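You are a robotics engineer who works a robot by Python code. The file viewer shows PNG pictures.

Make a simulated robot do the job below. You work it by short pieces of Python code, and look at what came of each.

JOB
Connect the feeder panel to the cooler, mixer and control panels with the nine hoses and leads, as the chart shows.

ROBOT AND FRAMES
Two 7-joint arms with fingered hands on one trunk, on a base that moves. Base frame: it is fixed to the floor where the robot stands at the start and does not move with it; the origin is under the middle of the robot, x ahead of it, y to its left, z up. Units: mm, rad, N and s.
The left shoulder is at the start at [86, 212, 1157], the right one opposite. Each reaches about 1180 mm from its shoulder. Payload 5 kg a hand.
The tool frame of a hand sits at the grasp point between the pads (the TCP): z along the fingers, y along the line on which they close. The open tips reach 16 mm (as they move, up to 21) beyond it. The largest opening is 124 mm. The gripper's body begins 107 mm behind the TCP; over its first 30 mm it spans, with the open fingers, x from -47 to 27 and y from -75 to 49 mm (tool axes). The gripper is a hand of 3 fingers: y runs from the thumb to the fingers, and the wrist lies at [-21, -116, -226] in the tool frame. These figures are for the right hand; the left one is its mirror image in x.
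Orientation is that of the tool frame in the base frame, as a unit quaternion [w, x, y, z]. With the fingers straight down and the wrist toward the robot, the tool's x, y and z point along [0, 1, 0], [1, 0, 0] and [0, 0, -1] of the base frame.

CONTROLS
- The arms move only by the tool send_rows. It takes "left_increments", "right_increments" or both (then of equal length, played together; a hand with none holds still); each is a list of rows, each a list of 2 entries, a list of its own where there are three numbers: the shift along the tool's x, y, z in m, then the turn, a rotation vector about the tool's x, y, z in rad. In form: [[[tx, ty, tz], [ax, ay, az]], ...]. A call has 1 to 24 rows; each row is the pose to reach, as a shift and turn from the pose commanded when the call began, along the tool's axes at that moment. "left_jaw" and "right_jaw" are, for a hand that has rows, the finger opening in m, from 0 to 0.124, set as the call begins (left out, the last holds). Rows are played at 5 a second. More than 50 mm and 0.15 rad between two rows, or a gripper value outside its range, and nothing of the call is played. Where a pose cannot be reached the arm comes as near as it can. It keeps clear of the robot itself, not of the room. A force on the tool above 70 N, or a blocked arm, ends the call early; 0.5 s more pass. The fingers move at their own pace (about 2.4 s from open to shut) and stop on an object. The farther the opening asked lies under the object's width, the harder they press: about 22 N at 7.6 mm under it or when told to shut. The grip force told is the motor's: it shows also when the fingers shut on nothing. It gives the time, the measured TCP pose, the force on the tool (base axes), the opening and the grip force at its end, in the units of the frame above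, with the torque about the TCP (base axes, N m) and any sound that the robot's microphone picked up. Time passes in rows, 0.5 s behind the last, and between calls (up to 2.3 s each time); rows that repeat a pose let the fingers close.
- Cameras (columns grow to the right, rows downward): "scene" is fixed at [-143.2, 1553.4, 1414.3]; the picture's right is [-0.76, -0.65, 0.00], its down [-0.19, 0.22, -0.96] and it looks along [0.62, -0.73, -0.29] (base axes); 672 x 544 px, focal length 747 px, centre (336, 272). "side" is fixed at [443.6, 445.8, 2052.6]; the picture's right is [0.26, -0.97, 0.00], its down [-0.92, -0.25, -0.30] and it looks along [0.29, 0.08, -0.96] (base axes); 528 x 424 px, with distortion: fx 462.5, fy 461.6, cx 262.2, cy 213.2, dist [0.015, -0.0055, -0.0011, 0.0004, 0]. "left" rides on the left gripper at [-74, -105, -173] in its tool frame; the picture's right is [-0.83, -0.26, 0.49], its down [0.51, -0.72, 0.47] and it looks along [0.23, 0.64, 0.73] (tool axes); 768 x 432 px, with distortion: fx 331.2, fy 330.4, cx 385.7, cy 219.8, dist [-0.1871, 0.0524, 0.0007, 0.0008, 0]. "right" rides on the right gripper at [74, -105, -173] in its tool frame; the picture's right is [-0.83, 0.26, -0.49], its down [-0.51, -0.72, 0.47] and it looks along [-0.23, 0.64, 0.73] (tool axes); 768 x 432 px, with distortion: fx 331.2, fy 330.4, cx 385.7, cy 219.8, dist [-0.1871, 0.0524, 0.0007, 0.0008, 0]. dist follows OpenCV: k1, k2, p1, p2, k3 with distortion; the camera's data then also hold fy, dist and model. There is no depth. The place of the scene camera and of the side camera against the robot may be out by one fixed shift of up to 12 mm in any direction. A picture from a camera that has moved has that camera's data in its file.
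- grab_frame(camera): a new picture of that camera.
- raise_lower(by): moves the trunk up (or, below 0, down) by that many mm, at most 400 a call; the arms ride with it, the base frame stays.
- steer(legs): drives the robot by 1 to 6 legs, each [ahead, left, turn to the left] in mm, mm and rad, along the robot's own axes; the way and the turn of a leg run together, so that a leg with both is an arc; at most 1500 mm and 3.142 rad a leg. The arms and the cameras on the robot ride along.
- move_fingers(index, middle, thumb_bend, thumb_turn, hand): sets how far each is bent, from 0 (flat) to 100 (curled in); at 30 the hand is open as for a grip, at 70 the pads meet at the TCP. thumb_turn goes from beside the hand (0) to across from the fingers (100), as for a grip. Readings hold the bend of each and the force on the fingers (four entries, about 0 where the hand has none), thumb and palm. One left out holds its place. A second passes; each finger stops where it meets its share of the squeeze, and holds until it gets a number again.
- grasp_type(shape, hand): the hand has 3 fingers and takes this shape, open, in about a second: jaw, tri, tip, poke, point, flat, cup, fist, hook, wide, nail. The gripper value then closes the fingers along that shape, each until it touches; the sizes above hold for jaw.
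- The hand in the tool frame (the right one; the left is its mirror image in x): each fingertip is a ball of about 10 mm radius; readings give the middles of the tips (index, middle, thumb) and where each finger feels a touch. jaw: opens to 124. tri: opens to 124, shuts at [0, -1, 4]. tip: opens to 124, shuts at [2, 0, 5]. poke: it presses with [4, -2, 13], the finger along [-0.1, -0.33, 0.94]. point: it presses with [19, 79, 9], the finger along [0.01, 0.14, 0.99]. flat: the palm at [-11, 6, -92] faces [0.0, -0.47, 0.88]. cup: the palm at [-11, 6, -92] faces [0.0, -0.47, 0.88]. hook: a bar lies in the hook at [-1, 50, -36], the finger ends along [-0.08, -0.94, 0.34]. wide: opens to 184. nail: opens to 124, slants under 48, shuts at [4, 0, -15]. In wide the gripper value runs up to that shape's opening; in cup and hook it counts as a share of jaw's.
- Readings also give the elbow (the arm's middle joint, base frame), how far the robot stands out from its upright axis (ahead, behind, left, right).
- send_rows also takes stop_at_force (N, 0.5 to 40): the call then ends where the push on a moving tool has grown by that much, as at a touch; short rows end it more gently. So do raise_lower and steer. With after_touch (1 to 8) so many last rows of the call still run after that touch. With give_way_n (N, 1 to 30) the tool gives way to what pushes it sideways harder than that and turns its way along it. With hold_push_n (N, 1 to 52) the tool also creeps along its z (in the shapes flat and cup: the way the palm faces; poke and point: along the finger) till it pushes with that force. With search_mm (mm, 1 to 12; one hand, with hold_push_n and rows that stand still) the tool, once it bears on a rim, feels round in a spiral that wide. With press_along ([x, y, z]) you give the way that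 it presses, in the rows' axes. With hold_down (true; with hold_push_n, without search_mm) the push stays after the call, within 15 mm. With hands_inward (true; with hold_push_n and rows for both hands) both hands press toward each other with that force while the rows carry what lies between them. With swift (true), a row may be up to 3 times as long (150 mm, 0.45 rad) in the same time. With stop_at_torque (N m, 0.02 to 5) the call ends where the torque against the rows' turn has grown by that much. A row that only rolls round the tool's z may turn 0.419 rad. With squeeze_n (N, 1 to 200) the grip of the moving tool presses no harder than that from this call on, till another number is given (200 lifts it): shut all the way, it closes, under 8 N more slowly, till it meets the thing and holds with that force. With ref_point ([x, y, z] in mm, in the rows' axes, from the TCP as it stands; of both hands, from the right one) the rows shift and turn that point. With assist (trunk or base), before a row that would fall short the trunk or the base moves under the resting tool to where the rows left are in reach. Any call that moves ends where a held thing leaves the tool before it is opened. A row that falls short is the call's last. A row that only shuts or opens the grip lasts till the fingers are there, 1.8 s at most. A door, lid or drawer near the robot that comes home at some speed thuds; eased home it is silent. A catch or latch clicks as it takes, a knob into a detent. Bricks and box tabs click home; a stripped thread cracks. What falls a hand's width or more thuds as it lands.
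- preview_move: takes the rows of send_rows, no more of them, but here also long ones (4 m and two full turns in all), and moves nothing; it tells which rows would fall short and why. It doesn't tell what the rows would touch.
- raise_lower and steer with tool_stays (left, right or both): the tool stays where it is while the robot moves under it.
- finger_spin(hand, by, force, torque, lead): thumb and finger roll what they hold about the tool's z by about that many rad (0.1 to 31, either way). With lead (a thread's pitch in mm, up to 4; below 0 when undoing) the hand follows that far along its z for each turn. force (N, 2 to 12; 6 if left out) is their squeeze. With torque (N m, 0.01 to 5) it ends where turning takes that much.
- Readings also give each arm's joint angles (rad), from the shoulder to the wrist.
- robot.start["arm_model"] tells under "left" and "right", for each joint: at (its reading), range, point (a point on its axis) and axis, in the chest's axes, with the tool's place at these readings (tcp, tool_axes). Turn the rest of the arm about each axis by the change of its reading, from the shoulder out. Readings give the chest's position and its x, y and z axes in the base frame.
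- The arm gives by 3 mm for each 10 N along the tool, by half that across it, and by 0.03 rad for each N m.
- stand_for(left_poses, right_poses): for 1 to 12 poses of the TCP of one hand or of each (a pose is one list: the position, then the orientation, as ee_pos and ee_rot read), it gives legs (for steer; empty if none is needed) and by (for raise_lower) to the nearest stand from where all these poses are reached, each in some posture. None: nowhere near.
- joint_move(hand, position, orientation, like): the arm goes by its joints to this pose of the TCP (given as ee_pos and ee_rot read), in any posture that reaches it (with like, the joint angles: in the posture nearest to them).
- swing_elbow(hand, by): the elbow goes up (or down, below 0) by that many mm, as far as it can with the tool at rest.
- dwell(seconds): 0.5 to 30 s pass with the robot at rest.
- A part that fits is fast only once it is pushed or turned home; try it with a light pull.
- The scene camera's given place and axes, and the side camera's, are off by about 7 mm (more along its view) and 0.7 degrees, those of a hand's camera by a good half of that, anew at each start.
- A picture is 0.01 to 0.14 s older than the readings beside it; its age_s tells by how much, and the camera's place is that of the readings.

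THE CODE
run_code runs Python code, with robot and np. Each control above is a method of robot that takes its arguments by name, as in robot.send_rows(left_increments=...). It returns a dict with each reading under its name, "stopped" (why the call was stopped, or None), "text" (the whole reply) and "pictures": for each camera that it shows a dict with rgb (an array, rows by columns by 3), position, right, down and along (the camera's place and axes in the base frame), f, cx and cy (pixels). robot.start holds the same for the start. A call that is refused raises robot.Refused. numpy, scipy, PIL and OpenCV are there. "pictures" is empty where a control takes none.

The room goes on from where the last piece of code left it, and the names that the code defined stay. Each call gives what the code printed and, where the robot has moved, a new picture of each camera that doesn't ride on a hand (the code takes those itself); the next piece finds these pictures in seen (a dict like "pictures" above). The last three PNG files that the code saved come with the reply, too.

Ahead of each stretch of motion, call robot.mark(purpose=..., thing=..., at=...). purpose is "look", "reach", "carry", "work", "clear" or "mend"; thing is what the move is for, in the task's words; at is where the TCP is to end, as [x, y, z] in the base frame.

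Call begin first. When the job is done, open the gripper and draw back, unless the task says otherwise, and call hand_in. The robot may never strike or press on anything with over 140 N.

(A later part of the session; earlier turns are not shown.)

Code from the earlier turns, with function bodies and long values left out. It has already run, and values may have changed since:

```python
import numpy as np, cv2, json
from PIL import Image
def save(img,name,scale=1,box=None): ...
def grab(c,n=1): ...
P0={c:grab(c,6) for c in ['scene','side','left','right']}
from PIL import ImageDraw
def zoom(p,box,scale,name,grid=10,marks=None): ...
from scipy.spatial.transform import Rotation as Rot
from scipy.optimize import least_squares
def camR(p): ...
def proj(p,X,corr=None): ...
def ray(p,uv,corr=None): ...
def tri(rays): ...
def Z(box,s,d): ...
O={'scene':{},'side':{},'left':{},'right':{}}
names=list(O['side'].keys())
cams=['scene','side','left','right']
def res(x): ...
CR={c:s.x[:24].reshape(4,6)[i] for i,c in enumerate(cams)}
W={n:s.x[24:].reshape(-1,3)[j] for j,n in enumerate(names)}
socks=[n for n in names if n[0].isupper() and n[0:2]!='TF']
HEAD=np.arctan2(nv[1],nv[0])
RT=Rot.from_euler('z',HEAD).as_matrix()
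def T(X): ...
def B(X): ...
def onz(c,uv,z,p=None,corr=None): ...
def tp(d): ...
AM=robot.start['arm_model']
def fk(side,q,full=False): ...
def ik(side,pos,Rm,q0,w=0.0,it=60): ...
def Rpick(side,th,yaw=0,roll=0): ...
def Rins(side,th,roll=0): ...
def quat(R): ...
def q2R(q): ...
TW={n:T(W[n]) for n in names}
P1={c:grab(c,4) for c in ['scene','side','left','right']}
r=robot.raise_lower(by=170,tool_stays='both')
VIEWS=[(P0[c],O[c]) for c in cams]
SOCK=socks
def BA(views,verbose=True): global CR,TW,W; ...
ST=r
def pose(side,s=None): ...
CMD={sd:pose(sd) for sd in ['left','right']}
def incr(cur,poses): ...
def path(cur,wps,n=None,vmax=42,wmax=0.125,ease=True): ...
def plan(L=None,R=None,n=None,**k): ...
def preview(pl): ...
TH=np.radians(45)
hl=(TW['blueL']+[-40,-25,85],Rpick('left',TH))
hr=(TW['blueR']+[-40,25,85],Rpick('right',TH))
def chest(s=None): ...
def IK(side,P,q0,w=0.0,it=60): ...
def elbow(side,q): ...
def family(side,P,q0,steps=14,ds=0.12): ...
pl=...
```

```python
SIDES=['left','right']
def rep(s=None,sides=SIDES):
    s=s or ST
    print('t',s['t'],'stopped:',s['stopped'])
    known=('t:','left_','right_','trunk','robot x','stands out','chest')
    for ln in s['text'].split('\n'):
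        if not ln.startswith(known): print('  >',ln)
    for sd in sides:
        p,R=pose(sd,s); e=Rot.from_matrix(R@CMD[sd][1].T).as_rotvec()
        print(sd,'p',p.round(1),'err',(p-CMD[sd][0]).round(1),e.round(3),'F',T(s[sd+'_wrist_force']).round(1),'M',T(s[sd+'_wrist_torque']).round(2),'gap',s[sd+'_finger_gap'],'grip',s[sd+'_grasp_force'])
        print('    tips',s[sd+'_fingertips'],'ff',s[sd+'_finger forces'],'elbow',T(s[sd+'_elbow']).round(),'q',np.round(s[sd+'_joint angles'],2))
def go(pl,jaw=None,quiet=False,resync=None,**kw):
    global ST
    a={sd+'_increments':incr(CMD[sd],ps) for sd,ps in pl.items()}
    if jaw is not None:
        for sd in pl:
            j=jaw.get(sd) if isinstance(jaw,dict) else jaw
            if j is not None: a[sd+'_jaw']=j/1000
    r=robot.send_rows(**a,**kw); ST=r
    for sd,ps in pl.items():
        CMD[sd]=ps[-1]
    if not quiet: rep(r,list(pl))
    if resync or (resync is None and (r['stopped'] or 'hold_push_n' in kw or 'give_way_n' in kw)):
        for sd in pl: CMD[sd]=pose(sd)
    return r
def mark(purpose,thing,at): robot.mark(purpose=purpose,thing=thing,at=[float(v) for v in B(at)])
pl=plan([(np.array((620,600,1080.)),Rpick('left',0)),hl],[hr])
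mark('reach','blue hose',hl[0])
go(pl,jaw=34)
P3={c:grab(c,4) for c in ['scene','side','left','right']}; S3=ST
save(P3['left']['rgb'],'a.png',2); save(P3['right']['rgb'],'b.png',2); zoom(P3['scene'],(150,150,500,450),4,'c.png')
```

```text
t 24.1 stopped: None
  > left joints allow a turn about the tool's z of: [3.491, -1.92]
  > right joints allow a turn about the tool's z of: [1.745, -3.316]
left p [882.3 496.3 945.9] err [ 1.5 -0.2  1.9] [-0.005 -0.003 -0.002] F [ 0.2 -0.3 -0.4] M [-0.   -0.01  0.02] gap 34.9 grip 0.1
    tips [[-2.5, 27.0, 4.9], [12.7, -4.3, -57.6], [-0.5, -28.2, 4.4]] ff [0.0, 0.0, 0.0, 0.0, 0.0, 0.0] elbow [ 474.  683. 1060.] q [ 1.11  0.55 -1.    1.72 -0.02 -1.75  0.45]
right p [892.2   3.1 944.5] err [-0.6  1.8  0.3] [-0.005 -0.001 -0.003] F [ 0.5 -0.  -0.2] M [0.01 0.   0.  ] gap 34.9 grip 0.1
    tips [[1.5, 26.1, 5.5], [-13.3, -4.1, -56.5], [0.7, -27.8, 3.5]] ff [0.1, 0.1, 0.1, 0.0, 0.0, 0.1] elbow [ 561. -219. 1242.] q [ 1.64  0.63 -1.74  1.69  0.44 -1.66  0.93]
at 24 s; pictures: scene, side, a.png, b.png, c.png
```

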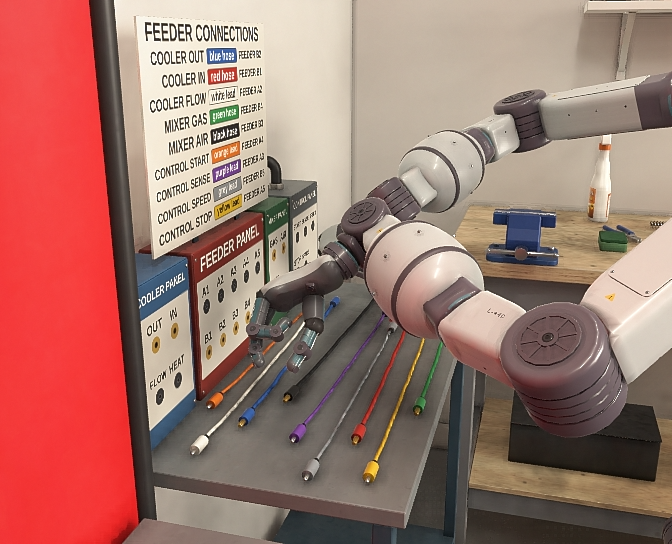

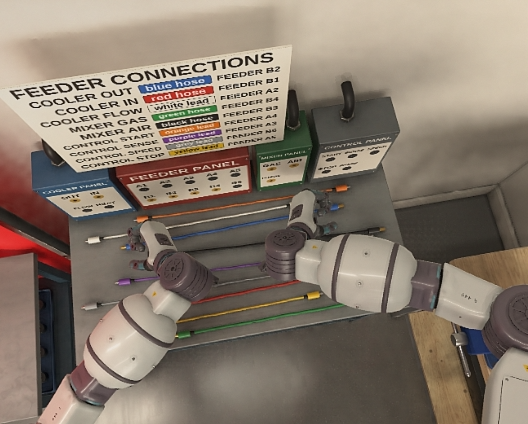

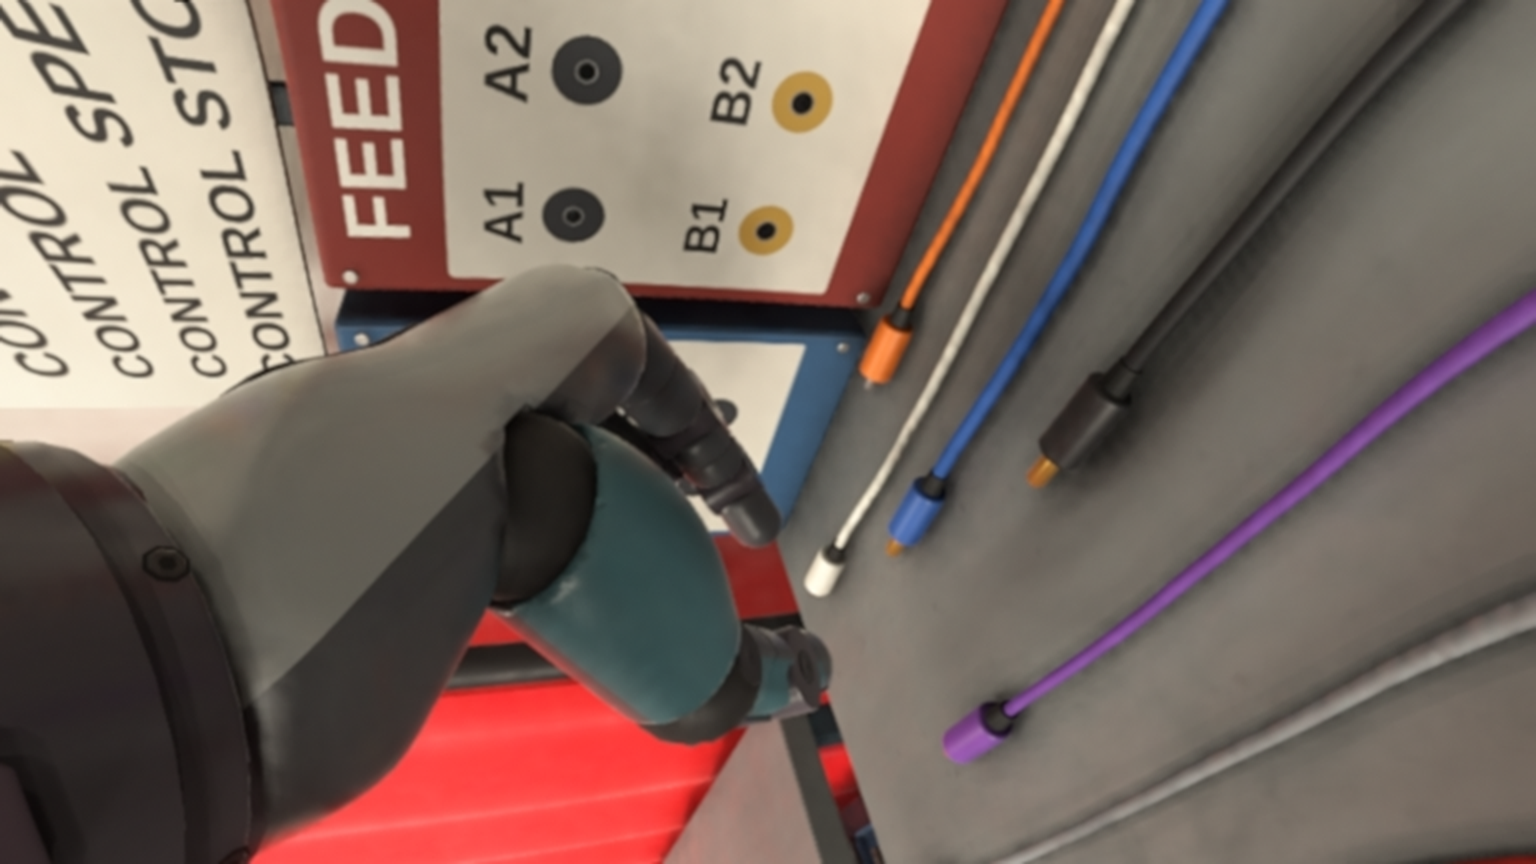

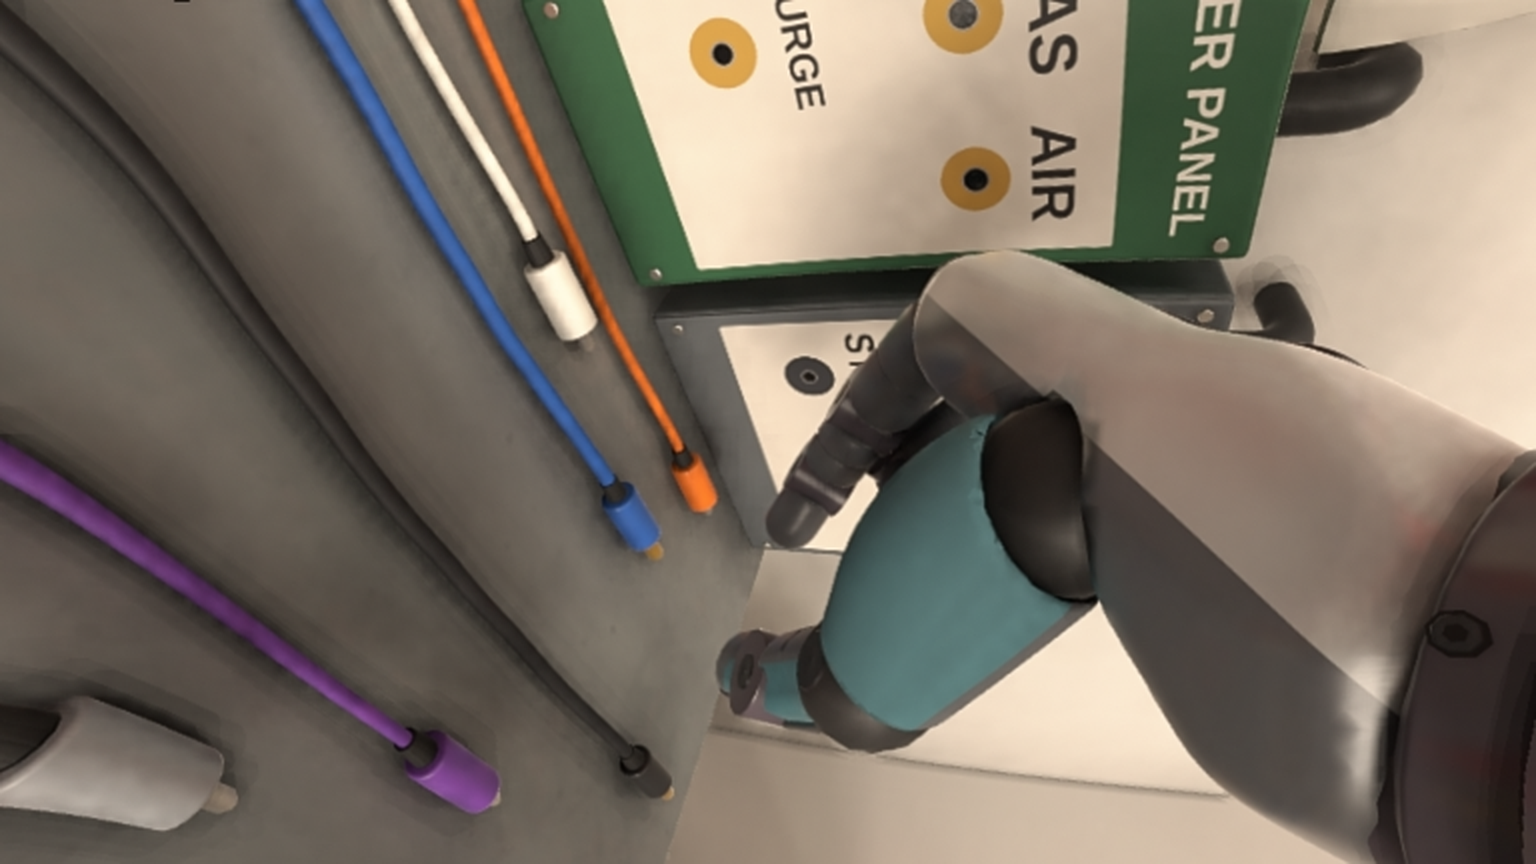

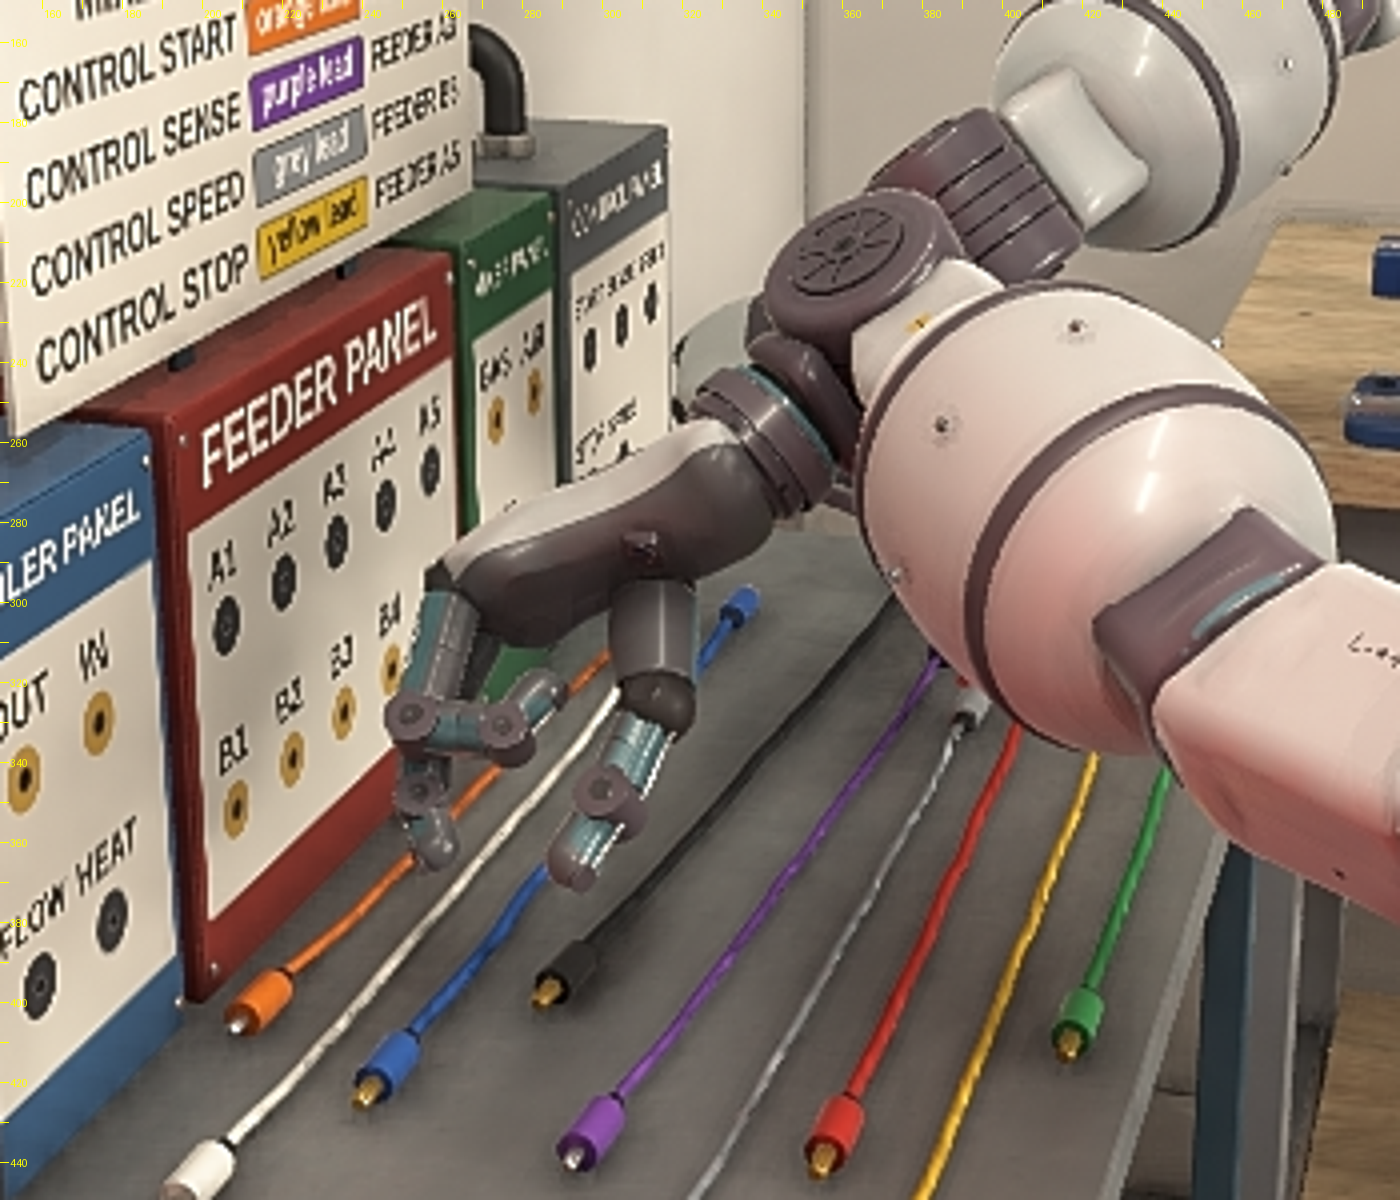

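```python
VIEWS.append((P3['left'],Z((0,0),2,dict(A2=(586.5,70.5),A1=(573.5,215),B2=(802,103),B1=(765.5,231),orangeL=(886,351),blueL=(917,513),whiteL=(825,573),blackL=(1085,422),purpleL=(977,734)))))
VIEWS.append((P3['right'],Z((0,0),2,dict(PURGE=(723,54),GAS=(963,14),AIR=(975.5,179),STOP=(809,376),whiteR=(561,297),blueR=(632,518),orangeR=(695,483),purpleR=(453,772),blackR=(646,772)))))
BA(VIEWS)
def pT(p,X): return proj(p,B(X),CR[p['name']])
def rT(p,uv):
    C,v=ray(p,uv,CR[p['name']]); return T(C),T(v)
def hit(p,uv,axis,val):
    C,v=rT(p,uv); return C+v*(val-C[axis])/v[axis]
def circ(c,a,r,n=40):
    a=np.array(a,float);a/=np.linalg.norm(a);u=np.cross(a,[0,0,1.]) if abs(a[2])<0.9 else np.cross(a,[1.,0,0]);u/=np.linalg.norm(u);v=np.cross(a,u)
    t=np.linspace(0,2*np.pi,n+1)[:,None]; return c+r*(np.cos(t)*u+np.sin(t)*v)
DIM=dict(R=10.,L=32.,pin=14.,rp=3.5,sr=11.)
def plug_lines(c,a,hose=True):
    a=np.array(a,float)/np.linalg.norm(a); L=DIM['L']; pl_=DIM['pinh' if hose and 'pinh' in DIM else 'pin']; rp=DIM['rph' if hose and 'rph' in DIM else 'rp']
    return [circ(c+a*L/2,a,DIM['R']),circ(c-a*L/2,a,DIM['R']),circ(c+a*(L/2+pl_-rp),a,rp),np.array([c-a*(L/2+DIM['sr']),c+a*(L/2+pl_)])]
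def over(p,centre,half,scale,lines=(),pts=(),gamma=1.0):
    uv=pT(p,np.array(centre,float)); x0,y0=int(round(uv[0]))-half,int(round(uv[1]))-half; box=(x0,y0,x0+2*half,y0+2*half)
    img=p['rgb'] if gamma==1 else (255*(p['rgb']/255.)**gamma).astype(np.uint8)
    im=Image.fromarray(img).crop(box).resize((int(2*half*scale),int(2*half*scale)),Image.BICUBIC); d=ImageDraw.Draw(im)
    for ln in lines:
        q=(pT(p,np.array(ln,float))+0.5-[x0,y0])*scale; d.line([tuple(v) for v in q],fill=(0,255,255),width=1)
    for X in pts:
        q=(pT(p,np.array(X,float))+0.5-[x0,y0])*scale; d.line([(q[0]-5,q[1]),(q[0]+5,q[1])],fill=(255,0,255)); d.line([(q[0],q[1]-5),(q[0],q[1]+5)],fill=(255,0,255))
    d.text((2,2),f"{p['name']} {x0},{y0} x{scale}",fill=(255,255,0)); return im
def sheet(ims,name,cols=3):
    w=max(i.width for i in ims);h=max(i.height for i in ims); rows=(len(ims)+cols-1)//cols
    S=Image.new('RGB',(w*min(cols,len(ims)),h*rows))
    for k,i in enumerate(ims): S.paste(i,((k%cols)*w,(k//cols)*h))
    S.save(name)
def pv(p,k,half,sc): 
    a=[0,1,0] if k[-1]=='L' else [0,-1,0]
    return over(p,TW[k],half,sc,plug_lines(TW[k],a))
sheet([pv(P3['left'],'blueL',25,10),pv(P3['right'],'blueR',25,10),pv(P3['left'],'blackL',42,6),pv(P3['right'],'whiteR',31,8),pv(P0['right'],'greenR',25,10),pv(P0['right'],'yellowR',31,8)],'a.png')
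def tipsW(sd,s=None):
    s=s or ST; p,R=pose(sd,s); return np.array(s[sd+'_fingertips'])@R.T+p
def ball(p,c,r=10): return circ(c,rT(p,pT(p,c))[1],r)
sheet([over(P3[sd],pose(sd)[0],60,6,[ball(P3[sd],t) for t in tipsW(sd)[[0,2]]]) for sd in SIDES],'b.png')
sheet([over(P3['left'],TW['A2'],25,10,[circ(TW['A2'],[1,0,0],r_) for r_ in (4,13)]),over(P3['left'],TW['B2'],25,10,[circ(TW['B2'],[1,0,0],r_) for r_ in (4,13)]),over(P3['right'],TW['AIR'],25,10,[circ(TW['AIR'],[1,0,0],r_) for r_ in (4,13)])],'c.png')
```

```text
rms 0.4825225688790609 head 0.4260114981876562
{'scene': array([-1.613,  5.965, -7.089, -0.004,  0.006, -0.   ]), 'side': array([-6.849, -2.924, -3.32 , -0.005,  0.002,  0.007]), 'left': array([-2.662, -2.533, -3.543,  0.002,  0.008, -0.001]), 'right': array([ 0.118, -2.107,  2.501,  0.006,  0.007,  0.004])}
[[-0.009  0.034 -0.04  -0.     0.    -0.   ]
 [-0.039 -0.016 -0.019 -0.     0.     0.   ]
 [ 0.277  0.159 -0.411 -0.001  0.002 -0.   ]
 [ 0.374 -0.099  0.161  0.001  0.001  0.   ]
 [-0.393  0.537  0.237 -0.001 -0.001  0.001]
 [ 0.248  0.085  0.185  0.    -0.     0.   ]
 [-0.679 -0.391  0.021  0.001 -0.001 -0.   ]
 [ 0.026 -0.56  -0.254  0.001  0.001 -0.   ]]
{'OUT': (1019.1, 609.3, 1001.3), 'IN': (1018.9, 553.4, 1001.3), 'FLOW': (1019.1, 609.2, 921.4), 'HEAT': (1019.0, 553.1, 921.4), 'A1': (1018.6, 443.5, 1001.2), 'A2': (1018.4, 387.6, 1001.3), 'A3': (1018.2, 331.6, 1001.3), 'A4': (1018.0, 275.5, 1001.3), 'A5': (1017.9, 220.1, 1001.3), 'B1': (1018.5, 443.7, 921.4), 'B2': (1018.3, 387.8, 921.3), 'B3': (1018.1, 331.5, 921.3), 'B4': (1018.0, 275.4, 921.3), 'B5': (1017.9, 219.0, 921.3), 'GAS': (1017.4, 129.4, 1001.3), 'AIR': (1017.3, 73.4, 1001.3), 'PURGE': (1017.5, 129.1, 921.2), 'START': (1017.1, -17.7, 1001.2), 'SENSE': (1016.9, -73.8, 1001.2), 'SPEED': (1016.7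, -129.6, 1001.2), 'STOP': (1017.1, -17.7, 921.3), 'SPARE': (1016.9, -73.6, 921.4), 'orangeL': (992.1, 485.0, 857.9), 'whiteL': (956.2, 618.2, 858.0), 'blueL': (922.9, 520.6, 857.6), 'blackL': (882.9, 425.0, 857.7), 'purpleL': (831.5, 548.1, 857.6), 'greyL': (783.3, 637.3, 858.0), 'redL': (744.6, 524.6, 857.9), 'yellowL': (704.4, 620.8, 858.2), 'greenL': (672.7, 412.8, 857.9), 'orangeR': (984.9, -62.3, 858.0), 'whiteR': (960.1, 71.3, 858.2), 'blueR': (934.3, -26.6, 858.0), 'blackR': (853.1, -121.0, 857.8), 'purpleR': (811.0, 1.7, 858.0), 'greyR': (780.3, 90.4, 858.8), 'redR': (757.2, -22.0, 857.9), 'yellowR': (711.5, 74.5, 858.3), 'greenR': (676.3, -134.9, 858.1), 'TFR': (641.9, -191.2, 847.6), 'TFL': (645.6, 686.0, 848.5)}
at 24 s; pictures: a.png, b.png, c.png
```

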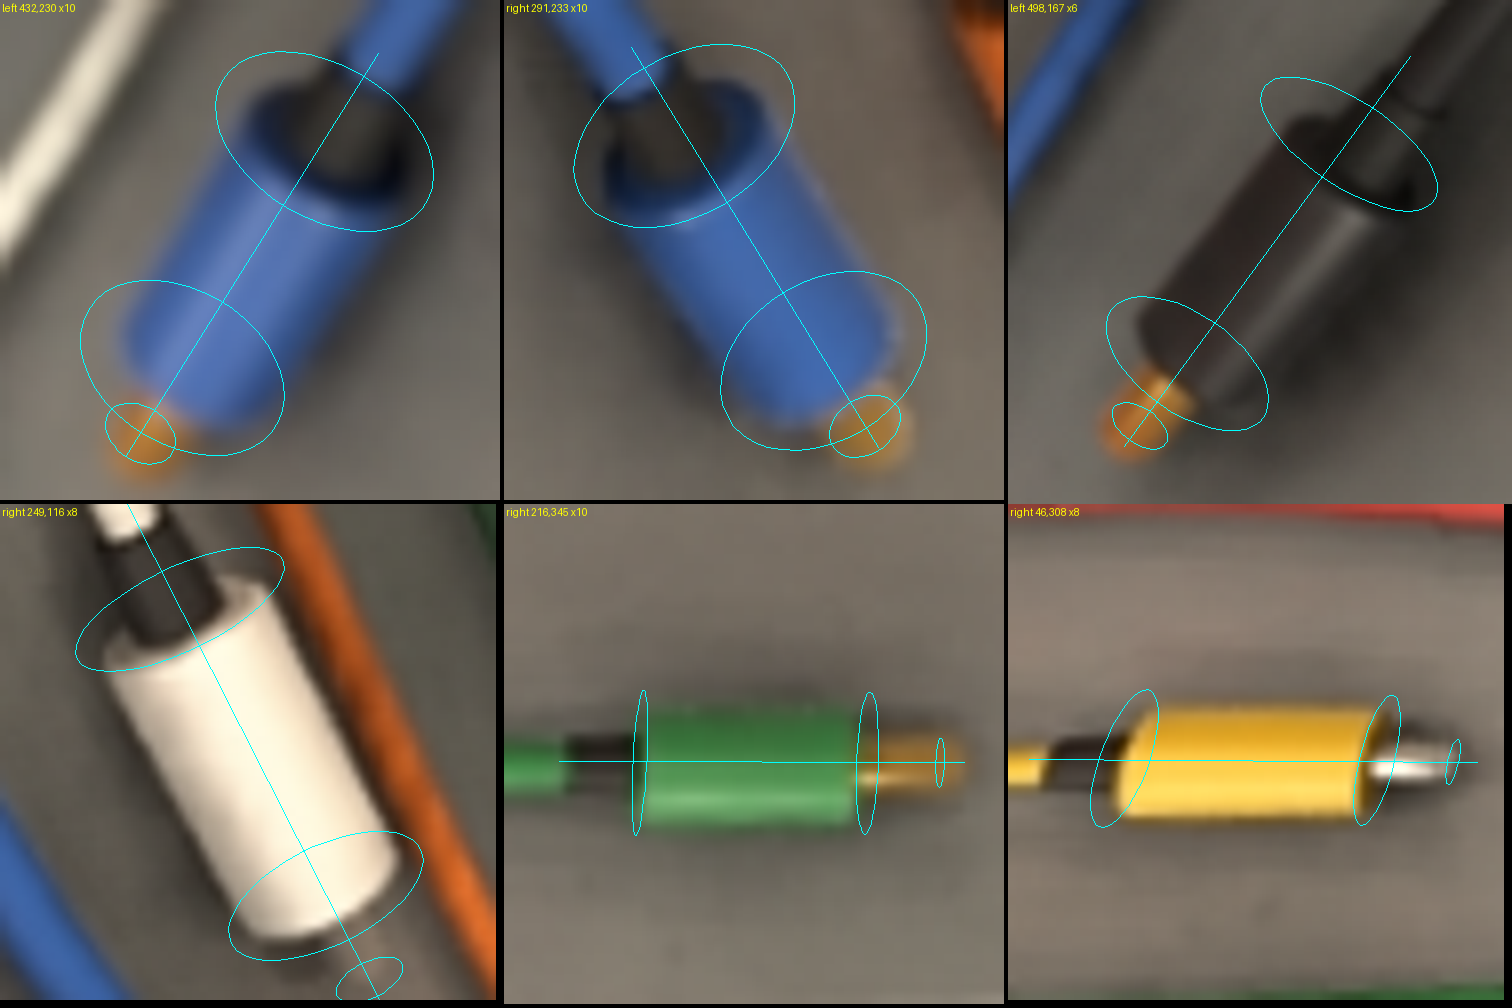

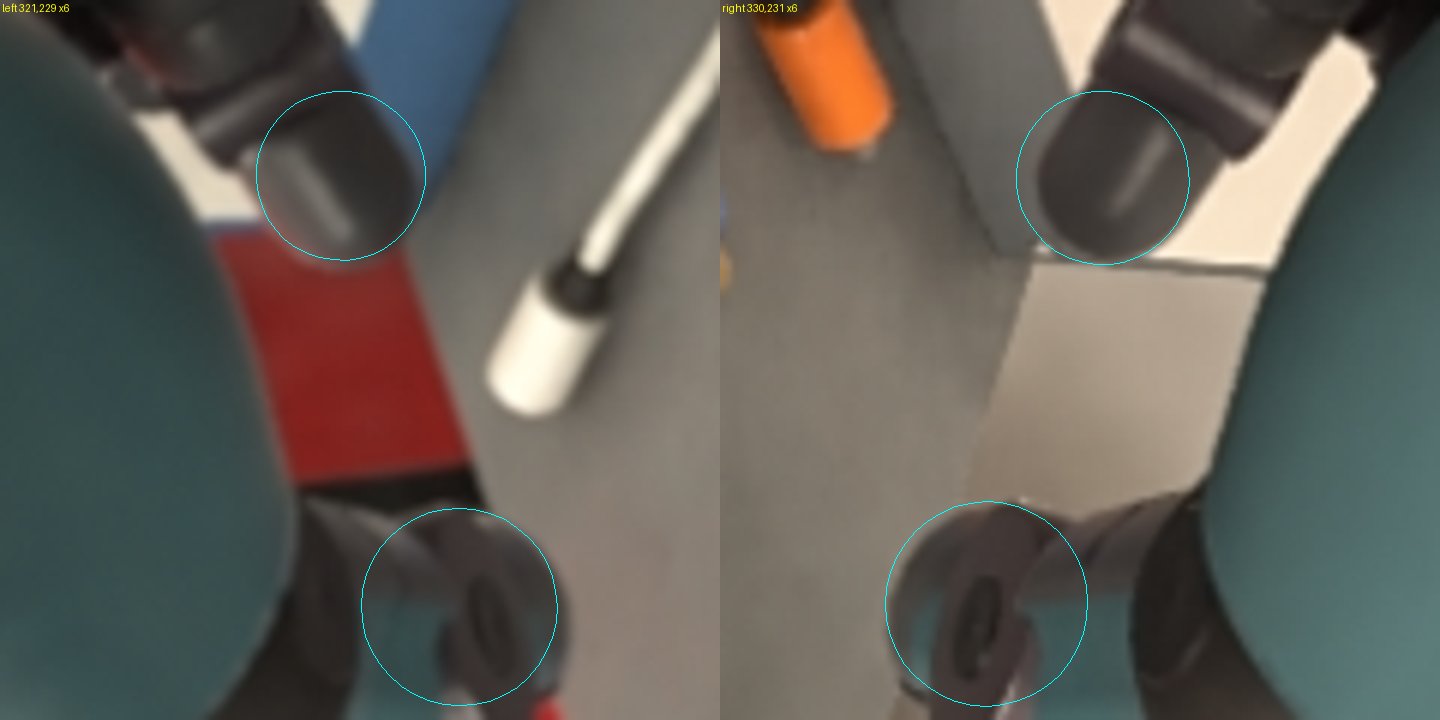

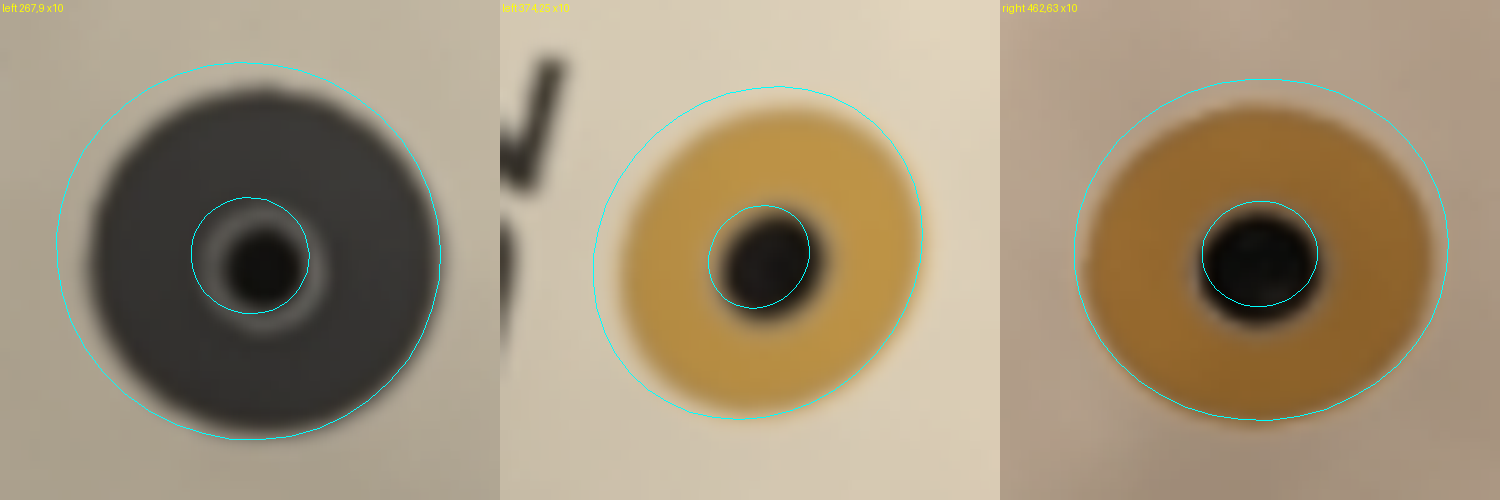

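```python
DIM.update(R=8.,L=30.,pin=12.5,pinh=14.5,rp=3.,rph=4.,sr=10.)
print('white cord near blueL',hit(P3['left'],(885/2,465/2),2,853).round(1),hit(P3['left'],(920/2,405/2),2,853).round(1))
PC={'left':np.array([-1.3,-0.7,4.8]),'right':np.array([1.3,-0.7,4.8])}
SG={'left':1,'right':-1}
def blend(sd,k=0.6):
    p,R=pose(sd); e=Rot.from_matrix(R@CMD[sd][1].T).as_rotvec()
    CMD[sd]=(CMD[sd][0]+k*(p-CMD[sd][0]),Rot.from_rotvec(k*e).as_matrix()@CMD[sd][1])
def at(sd,c,R): return (np.array(c,float)-R@PC[sd],R)
def pinch(sd,s=None):
    p,R=pose(sd,s); return p+R@PC[sd]
ROLL=np.radians(2.5)
def gp(sd,c,dn=0,dz=0,back=5,th=TH,yaw=0,roll=ROLL):
    Ry=Rot.from_euler('z',yaw).as_matrix()
    return at(sd,np.array([c[0],c[1],859.5+dz])+Ry@np.array([dn,-SG[sd]*back,0]),Rpick(sd,th,yaw,roll))
for sd in SIDES: blend(sd)
mark('reach','blue hose',gp('left',TW['blueL'])[0])
go(plan([gp('left',TW['blueL'],-5,35),gp('left',TW['blueL'],-2.5,10)],[gp('right',TW['blueR'],-3,35),gp('right',TW['blueR'],0,10)],vmax=25),jaw=28)
P4={c:grab(c,3) for c in ['scene','left','right']}; S4=ST
sheet([over(P4[sd],TW[k],50,7,plug_lines(TW[k],[0,SG[sd],0])+[ball(P4[sd],t,9.5) for t in tipsW(sd)[[0,2]]]) for sd,k in (('left','blueL'),('right','blueR'))],'a.png')
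over(P4['scene'],TW['blueL'],60,8,plug_lines(TW['blueL'],[0,1,0])+[ball(P4['scene'],t,9.5) for t in tipsW('left')[[0,2]]]).save('b.png')
```

```text
white cord near blueL [958.2 529.9 853. ] [956.5 488.4 853. ]
t 25.9 stopped: None
  > left joints allow a turn about the tool's z of: [2.618, -2.269]
  > right joints allow a turn about the tool's z of: [2.094, -2.618]
left p [919.2 513.2 875.1] err [-1.8  0.1  1.3] [0.004 0.004 0.001] F [ 0.3  0.4 -0.1] M [-0.01 -0.    0.01] gap 27.7 grip 0.2
    tips [[-2.1, 24.0, 5.5], [12.7, -4.3, -57.6], [-0.3, -24.5, 3.8]] ff [0.0, 0.0, 0.1, 0.0, 0.0, 0.0] elbow [ 473.  667. 1049.] q [ 1.08  0.52 -1.04  1.53 -0.09 -1.57  0.52]
right p [935.  -20.6 874.6] err [ 0.2 -1.5  0.8] [ 0.003 -0.005  0.001] F [0.9 0.5 0.6] M [-0.    0.04  0.01] gap 27.1 grip 0.2
    tips [[2.7, 23.6, 5.6], [-13.3, -4.1, -56.5], [0.6, -25.0, 4.3]] ff [0.1, 0.0, 0.1, 0.0, 0.1, 0.1] elbow [ 559. -201. 1210.] q [ 1.56  0.59 -1.76  1.5   0.35 -1.5   0.97]
at 26 s; pictures: scene, side, a.png, b.png
```

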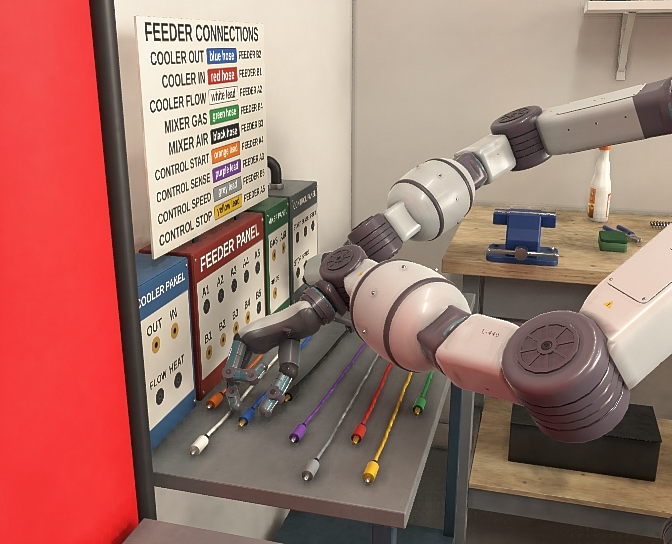

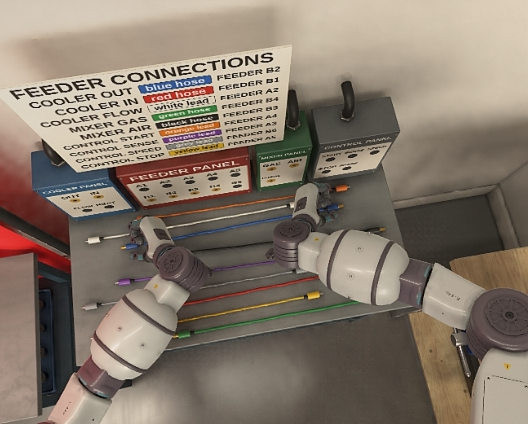

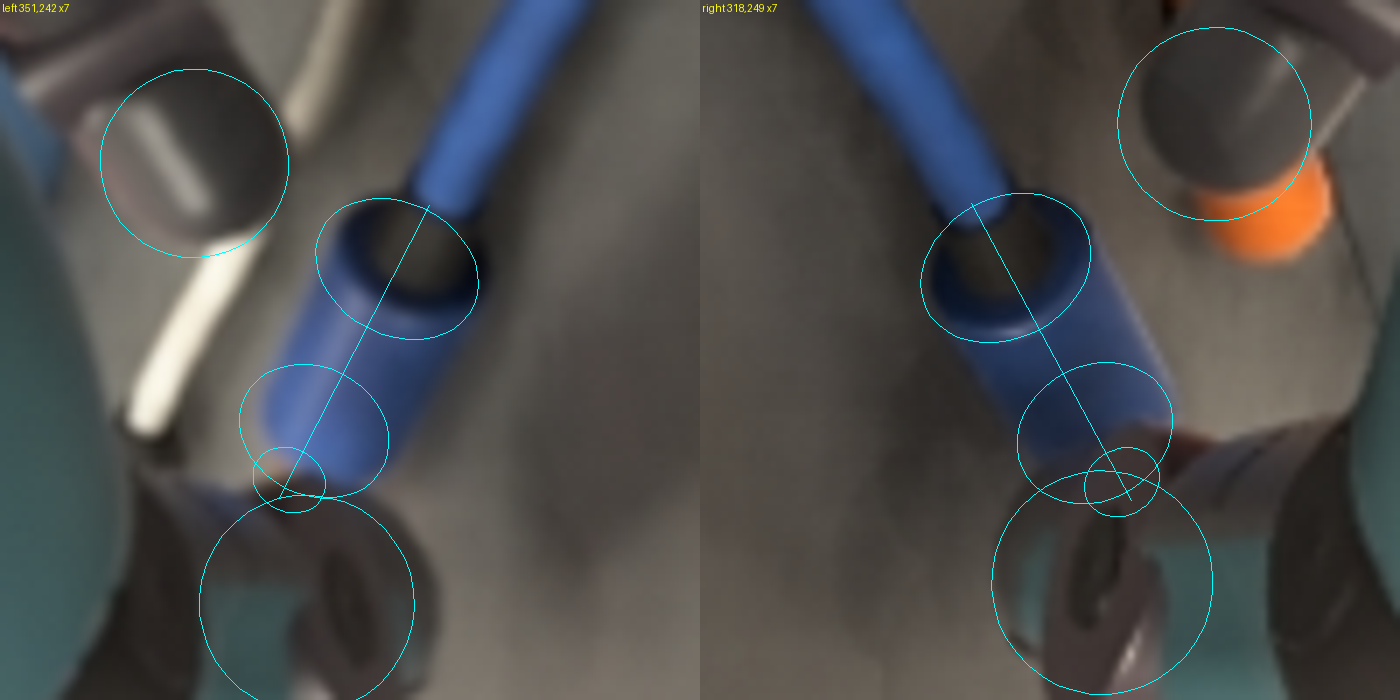

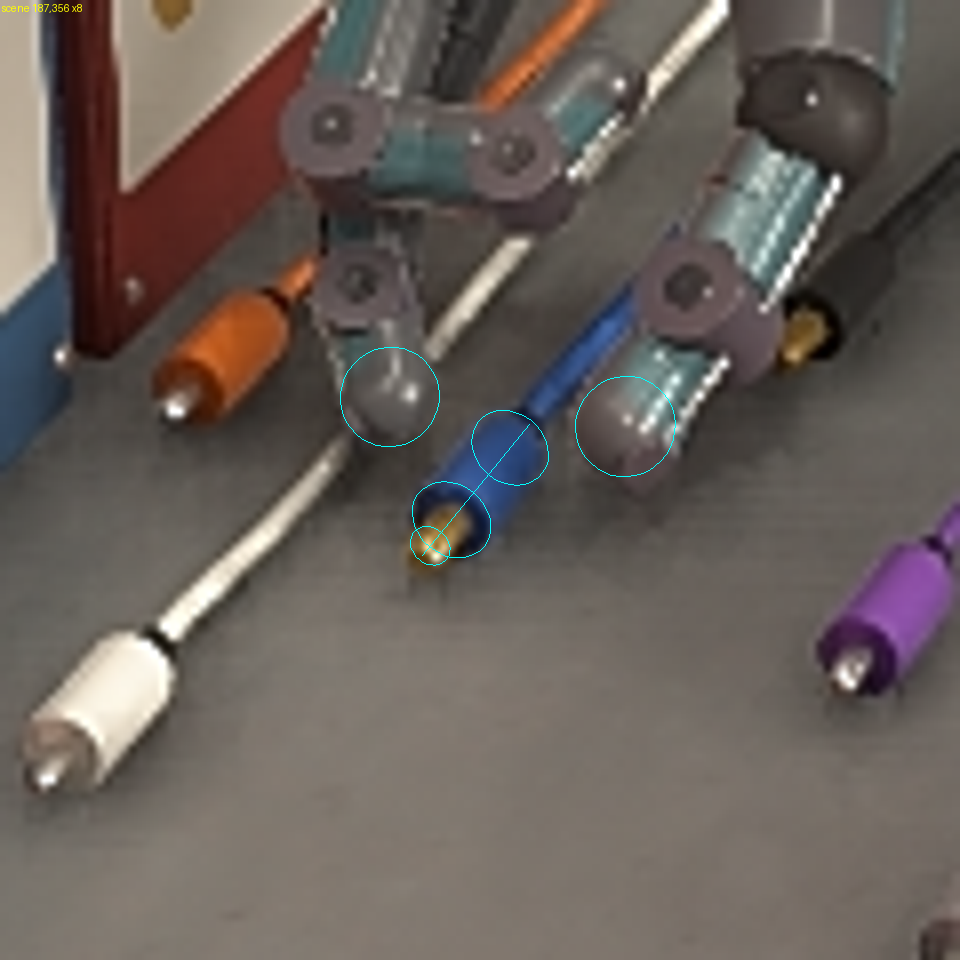

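```python
for sd in SIDES: blend(sd,0.5)
ROLL=np.radians(1.5)
r=go(plan([gp('left',TW['blueL'],-1,-2,roll=ROLL)],[gp('right',TW['blueR'],0,-2,roll=ROLL)],n=5,ease=False),stop_at_force=3)
for sd in SIDES: print(sd,pinch(sd).round(1),tipsW(sd).round(1).tolist())
```

```text
t 27.6 stopped: stopped in row 5 (right hand): the force on the tool changed by as much as was asked; the commanded pose now lies on the row's line, as far along as the tool got
  > left joints allow a turn about the tool's z of: [2.618, -2.094]
  > right joints allow a turn about the tool's z of: [1.047, -2.443]
  > stopped in row 5 (right hand): the force on the tool changed by as much as was asked; the commanded pose now lies on the row's line, as far along as the tool got
left p [921.5 514.2 865.8] err [-1.   1.1  4. ] [ 0.003 -0.001 -0.002] F [-0.3  1.1  1.1] M [0.   0.   0.01] gap 28.4 grip 0.2
    tips [[-2.1, 24.0, 5.5], [12.7, -4.3, -57.6], [-0.1, -25.2, 2.5]] ff [0.0, 0.0, 0.0, 0.0, 0.9, 0.1] elbow [ 470.  664. 1044.] q [ 1.08  0.51 -1.04  1.51 -0.09 -1.56  0.52]
right p [934.  -18.5 865.6] err [-0.9  0.6  3.8] [-0.002  0.    -0.   ] F [-0.3 -0.3  0. ] M [0.02 0.01 0.  ] gap 27.0 grip 0.2
    tips [[2.7, 23.6, 5.6], [-13.3, -4.1, -56.5], [-0.8, -24.5, 4.2]] ff [0.3, 0.0, 0.0, 0.0, 0.7, 0.0] elbow [ 560. -196. 1207.] q [ 1.56  0.58 -1.78  1.48  0.36 -1.49  0.97]
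left [920.9 516.7 861.5] [[945.7, 516.6, 861.1], [915.8, 482.4, 915.3], [896.4, 516.0, 863.3]]
right [933.4 -21.  861.3] [[957.8, -20.6, 860.4], [928.7, 12.1, 914.8], [909.6, -22.0, 862.6]]
at 28 s; pictures: scene, side
```

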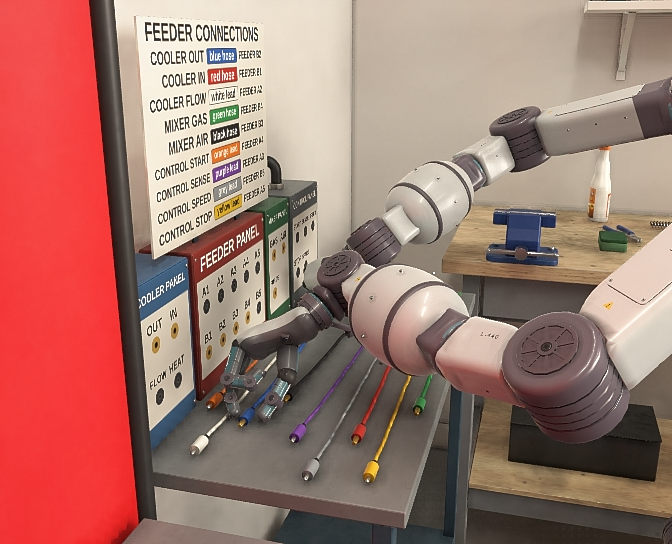

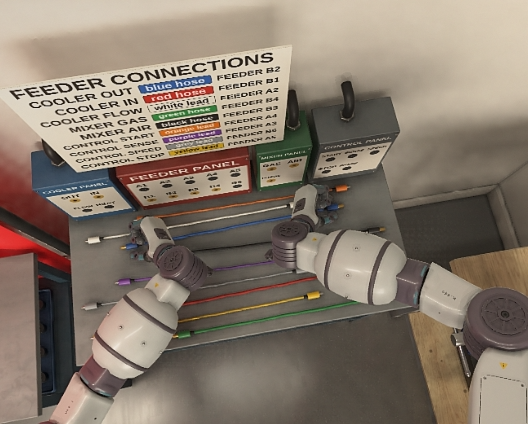

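```python
print(ST['text'])
P5={c:grab(c,3) for c in ['scene','left','right']}; S5=ST
sheet([over(P5[sd],TW[k],50,7,plug_lines(TW[k],[0,SG[sd],0])+[ball(P5[sd],t,9.5) for t in tipsW(sd)[[0,2]]],gamma=0.7) for sd,k in (('left','blueL'),('right','blueR'))],'a.png')
over(P5['scene'],TW['blueL'],45,10,[ball(P5['scene'],t,9.5) for t in tipsW('left')[[0,2]]]).save('b.png')
```

```text
t: 27.6
left_ee_pos: [623.9, 851.1, 865.8]
left_ee_rot: [-0.316, 0.495, 0.779, 0.218]
left_wrist_force: [-0.7, 0.9, 1.1]
left_wrist_torque: [0.0, 0.0, 0.01]
left_finger_gap: 28.4
left_grasp_force: 0.2
left_shape: tip
left_bend: [60.0, 93.0, 61.0, 100.0]
left_finger forces: [0.0, 0.0, 0.0, 0.0, 0.9, 0.1]
left_fingertips: [[-2.1, 24.0, 5.5], [12.7, -4.3, -57.6], [-0.1, -25.2, 2.5]]
left_touch: [-, -, [-3.5, -29.5, 16.0]]
left_joint angles: [1.075, 0.508, -1.038, 1.51, -0.087, -1.559, 0.518]
left_elbow: [151.3, 799.6, 1044.5]
right_ee_pos: [857.0, 371.9, 865.6]
right_ee_rot: [0.329, 0.503, 0.774, -0.197]
right_wrist_force: [-0.2, -0.4, 0.0]
right_wrist_torque: [0.01, 0.02, 0.0]
right_finger_gap: 27.0
right_grasp_force: 0.2
right_shape: tip
right_bend: [60.0, 93.0, 61.0, 100.0]
right_finger forces: [0.3, 0.0, 0.0, 0.0, 0.7, 0.0]
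right_fingertips: [[2.7, 23.6, 5.6], [-13.3, -4.1, -56.5], [-0.8, -24.5, 4.2]]
right_touch: [-, -, [3.9, -28.9, 16.8]]
right_joint angles: [1.559, 0.576, -1.777, 1.482, 0.365, -1.494, 0.967]
right_elbow: [590.4, 54.8, 1206.6]
left joints allow a turn about the tool's z of: [2.618, -2.094]
right joints allow a turn about the tool's z of: [1.047, -2.443]
trunk travel left (down, up): [-520.0, 43.0]
robot x, y, heading: [5.4, 269.0, 0.44]
stands out: [870.0, 260.0, 514.0, 531.0]
chest position: [23.5, 275.7, 1341.5]
chest axes: [[0.8683, 0.4105, -0.2785], [-0.4274, 0.9041, 0.0], [0.2518, 0.1191, 0.9604]]
stopped in row 5 (right hand): the force on the tool changed by as much as was asked; the commanded pose now lies on the row's line, as far along as the tool got
at 28 s; pictures: a.png, b.png
```

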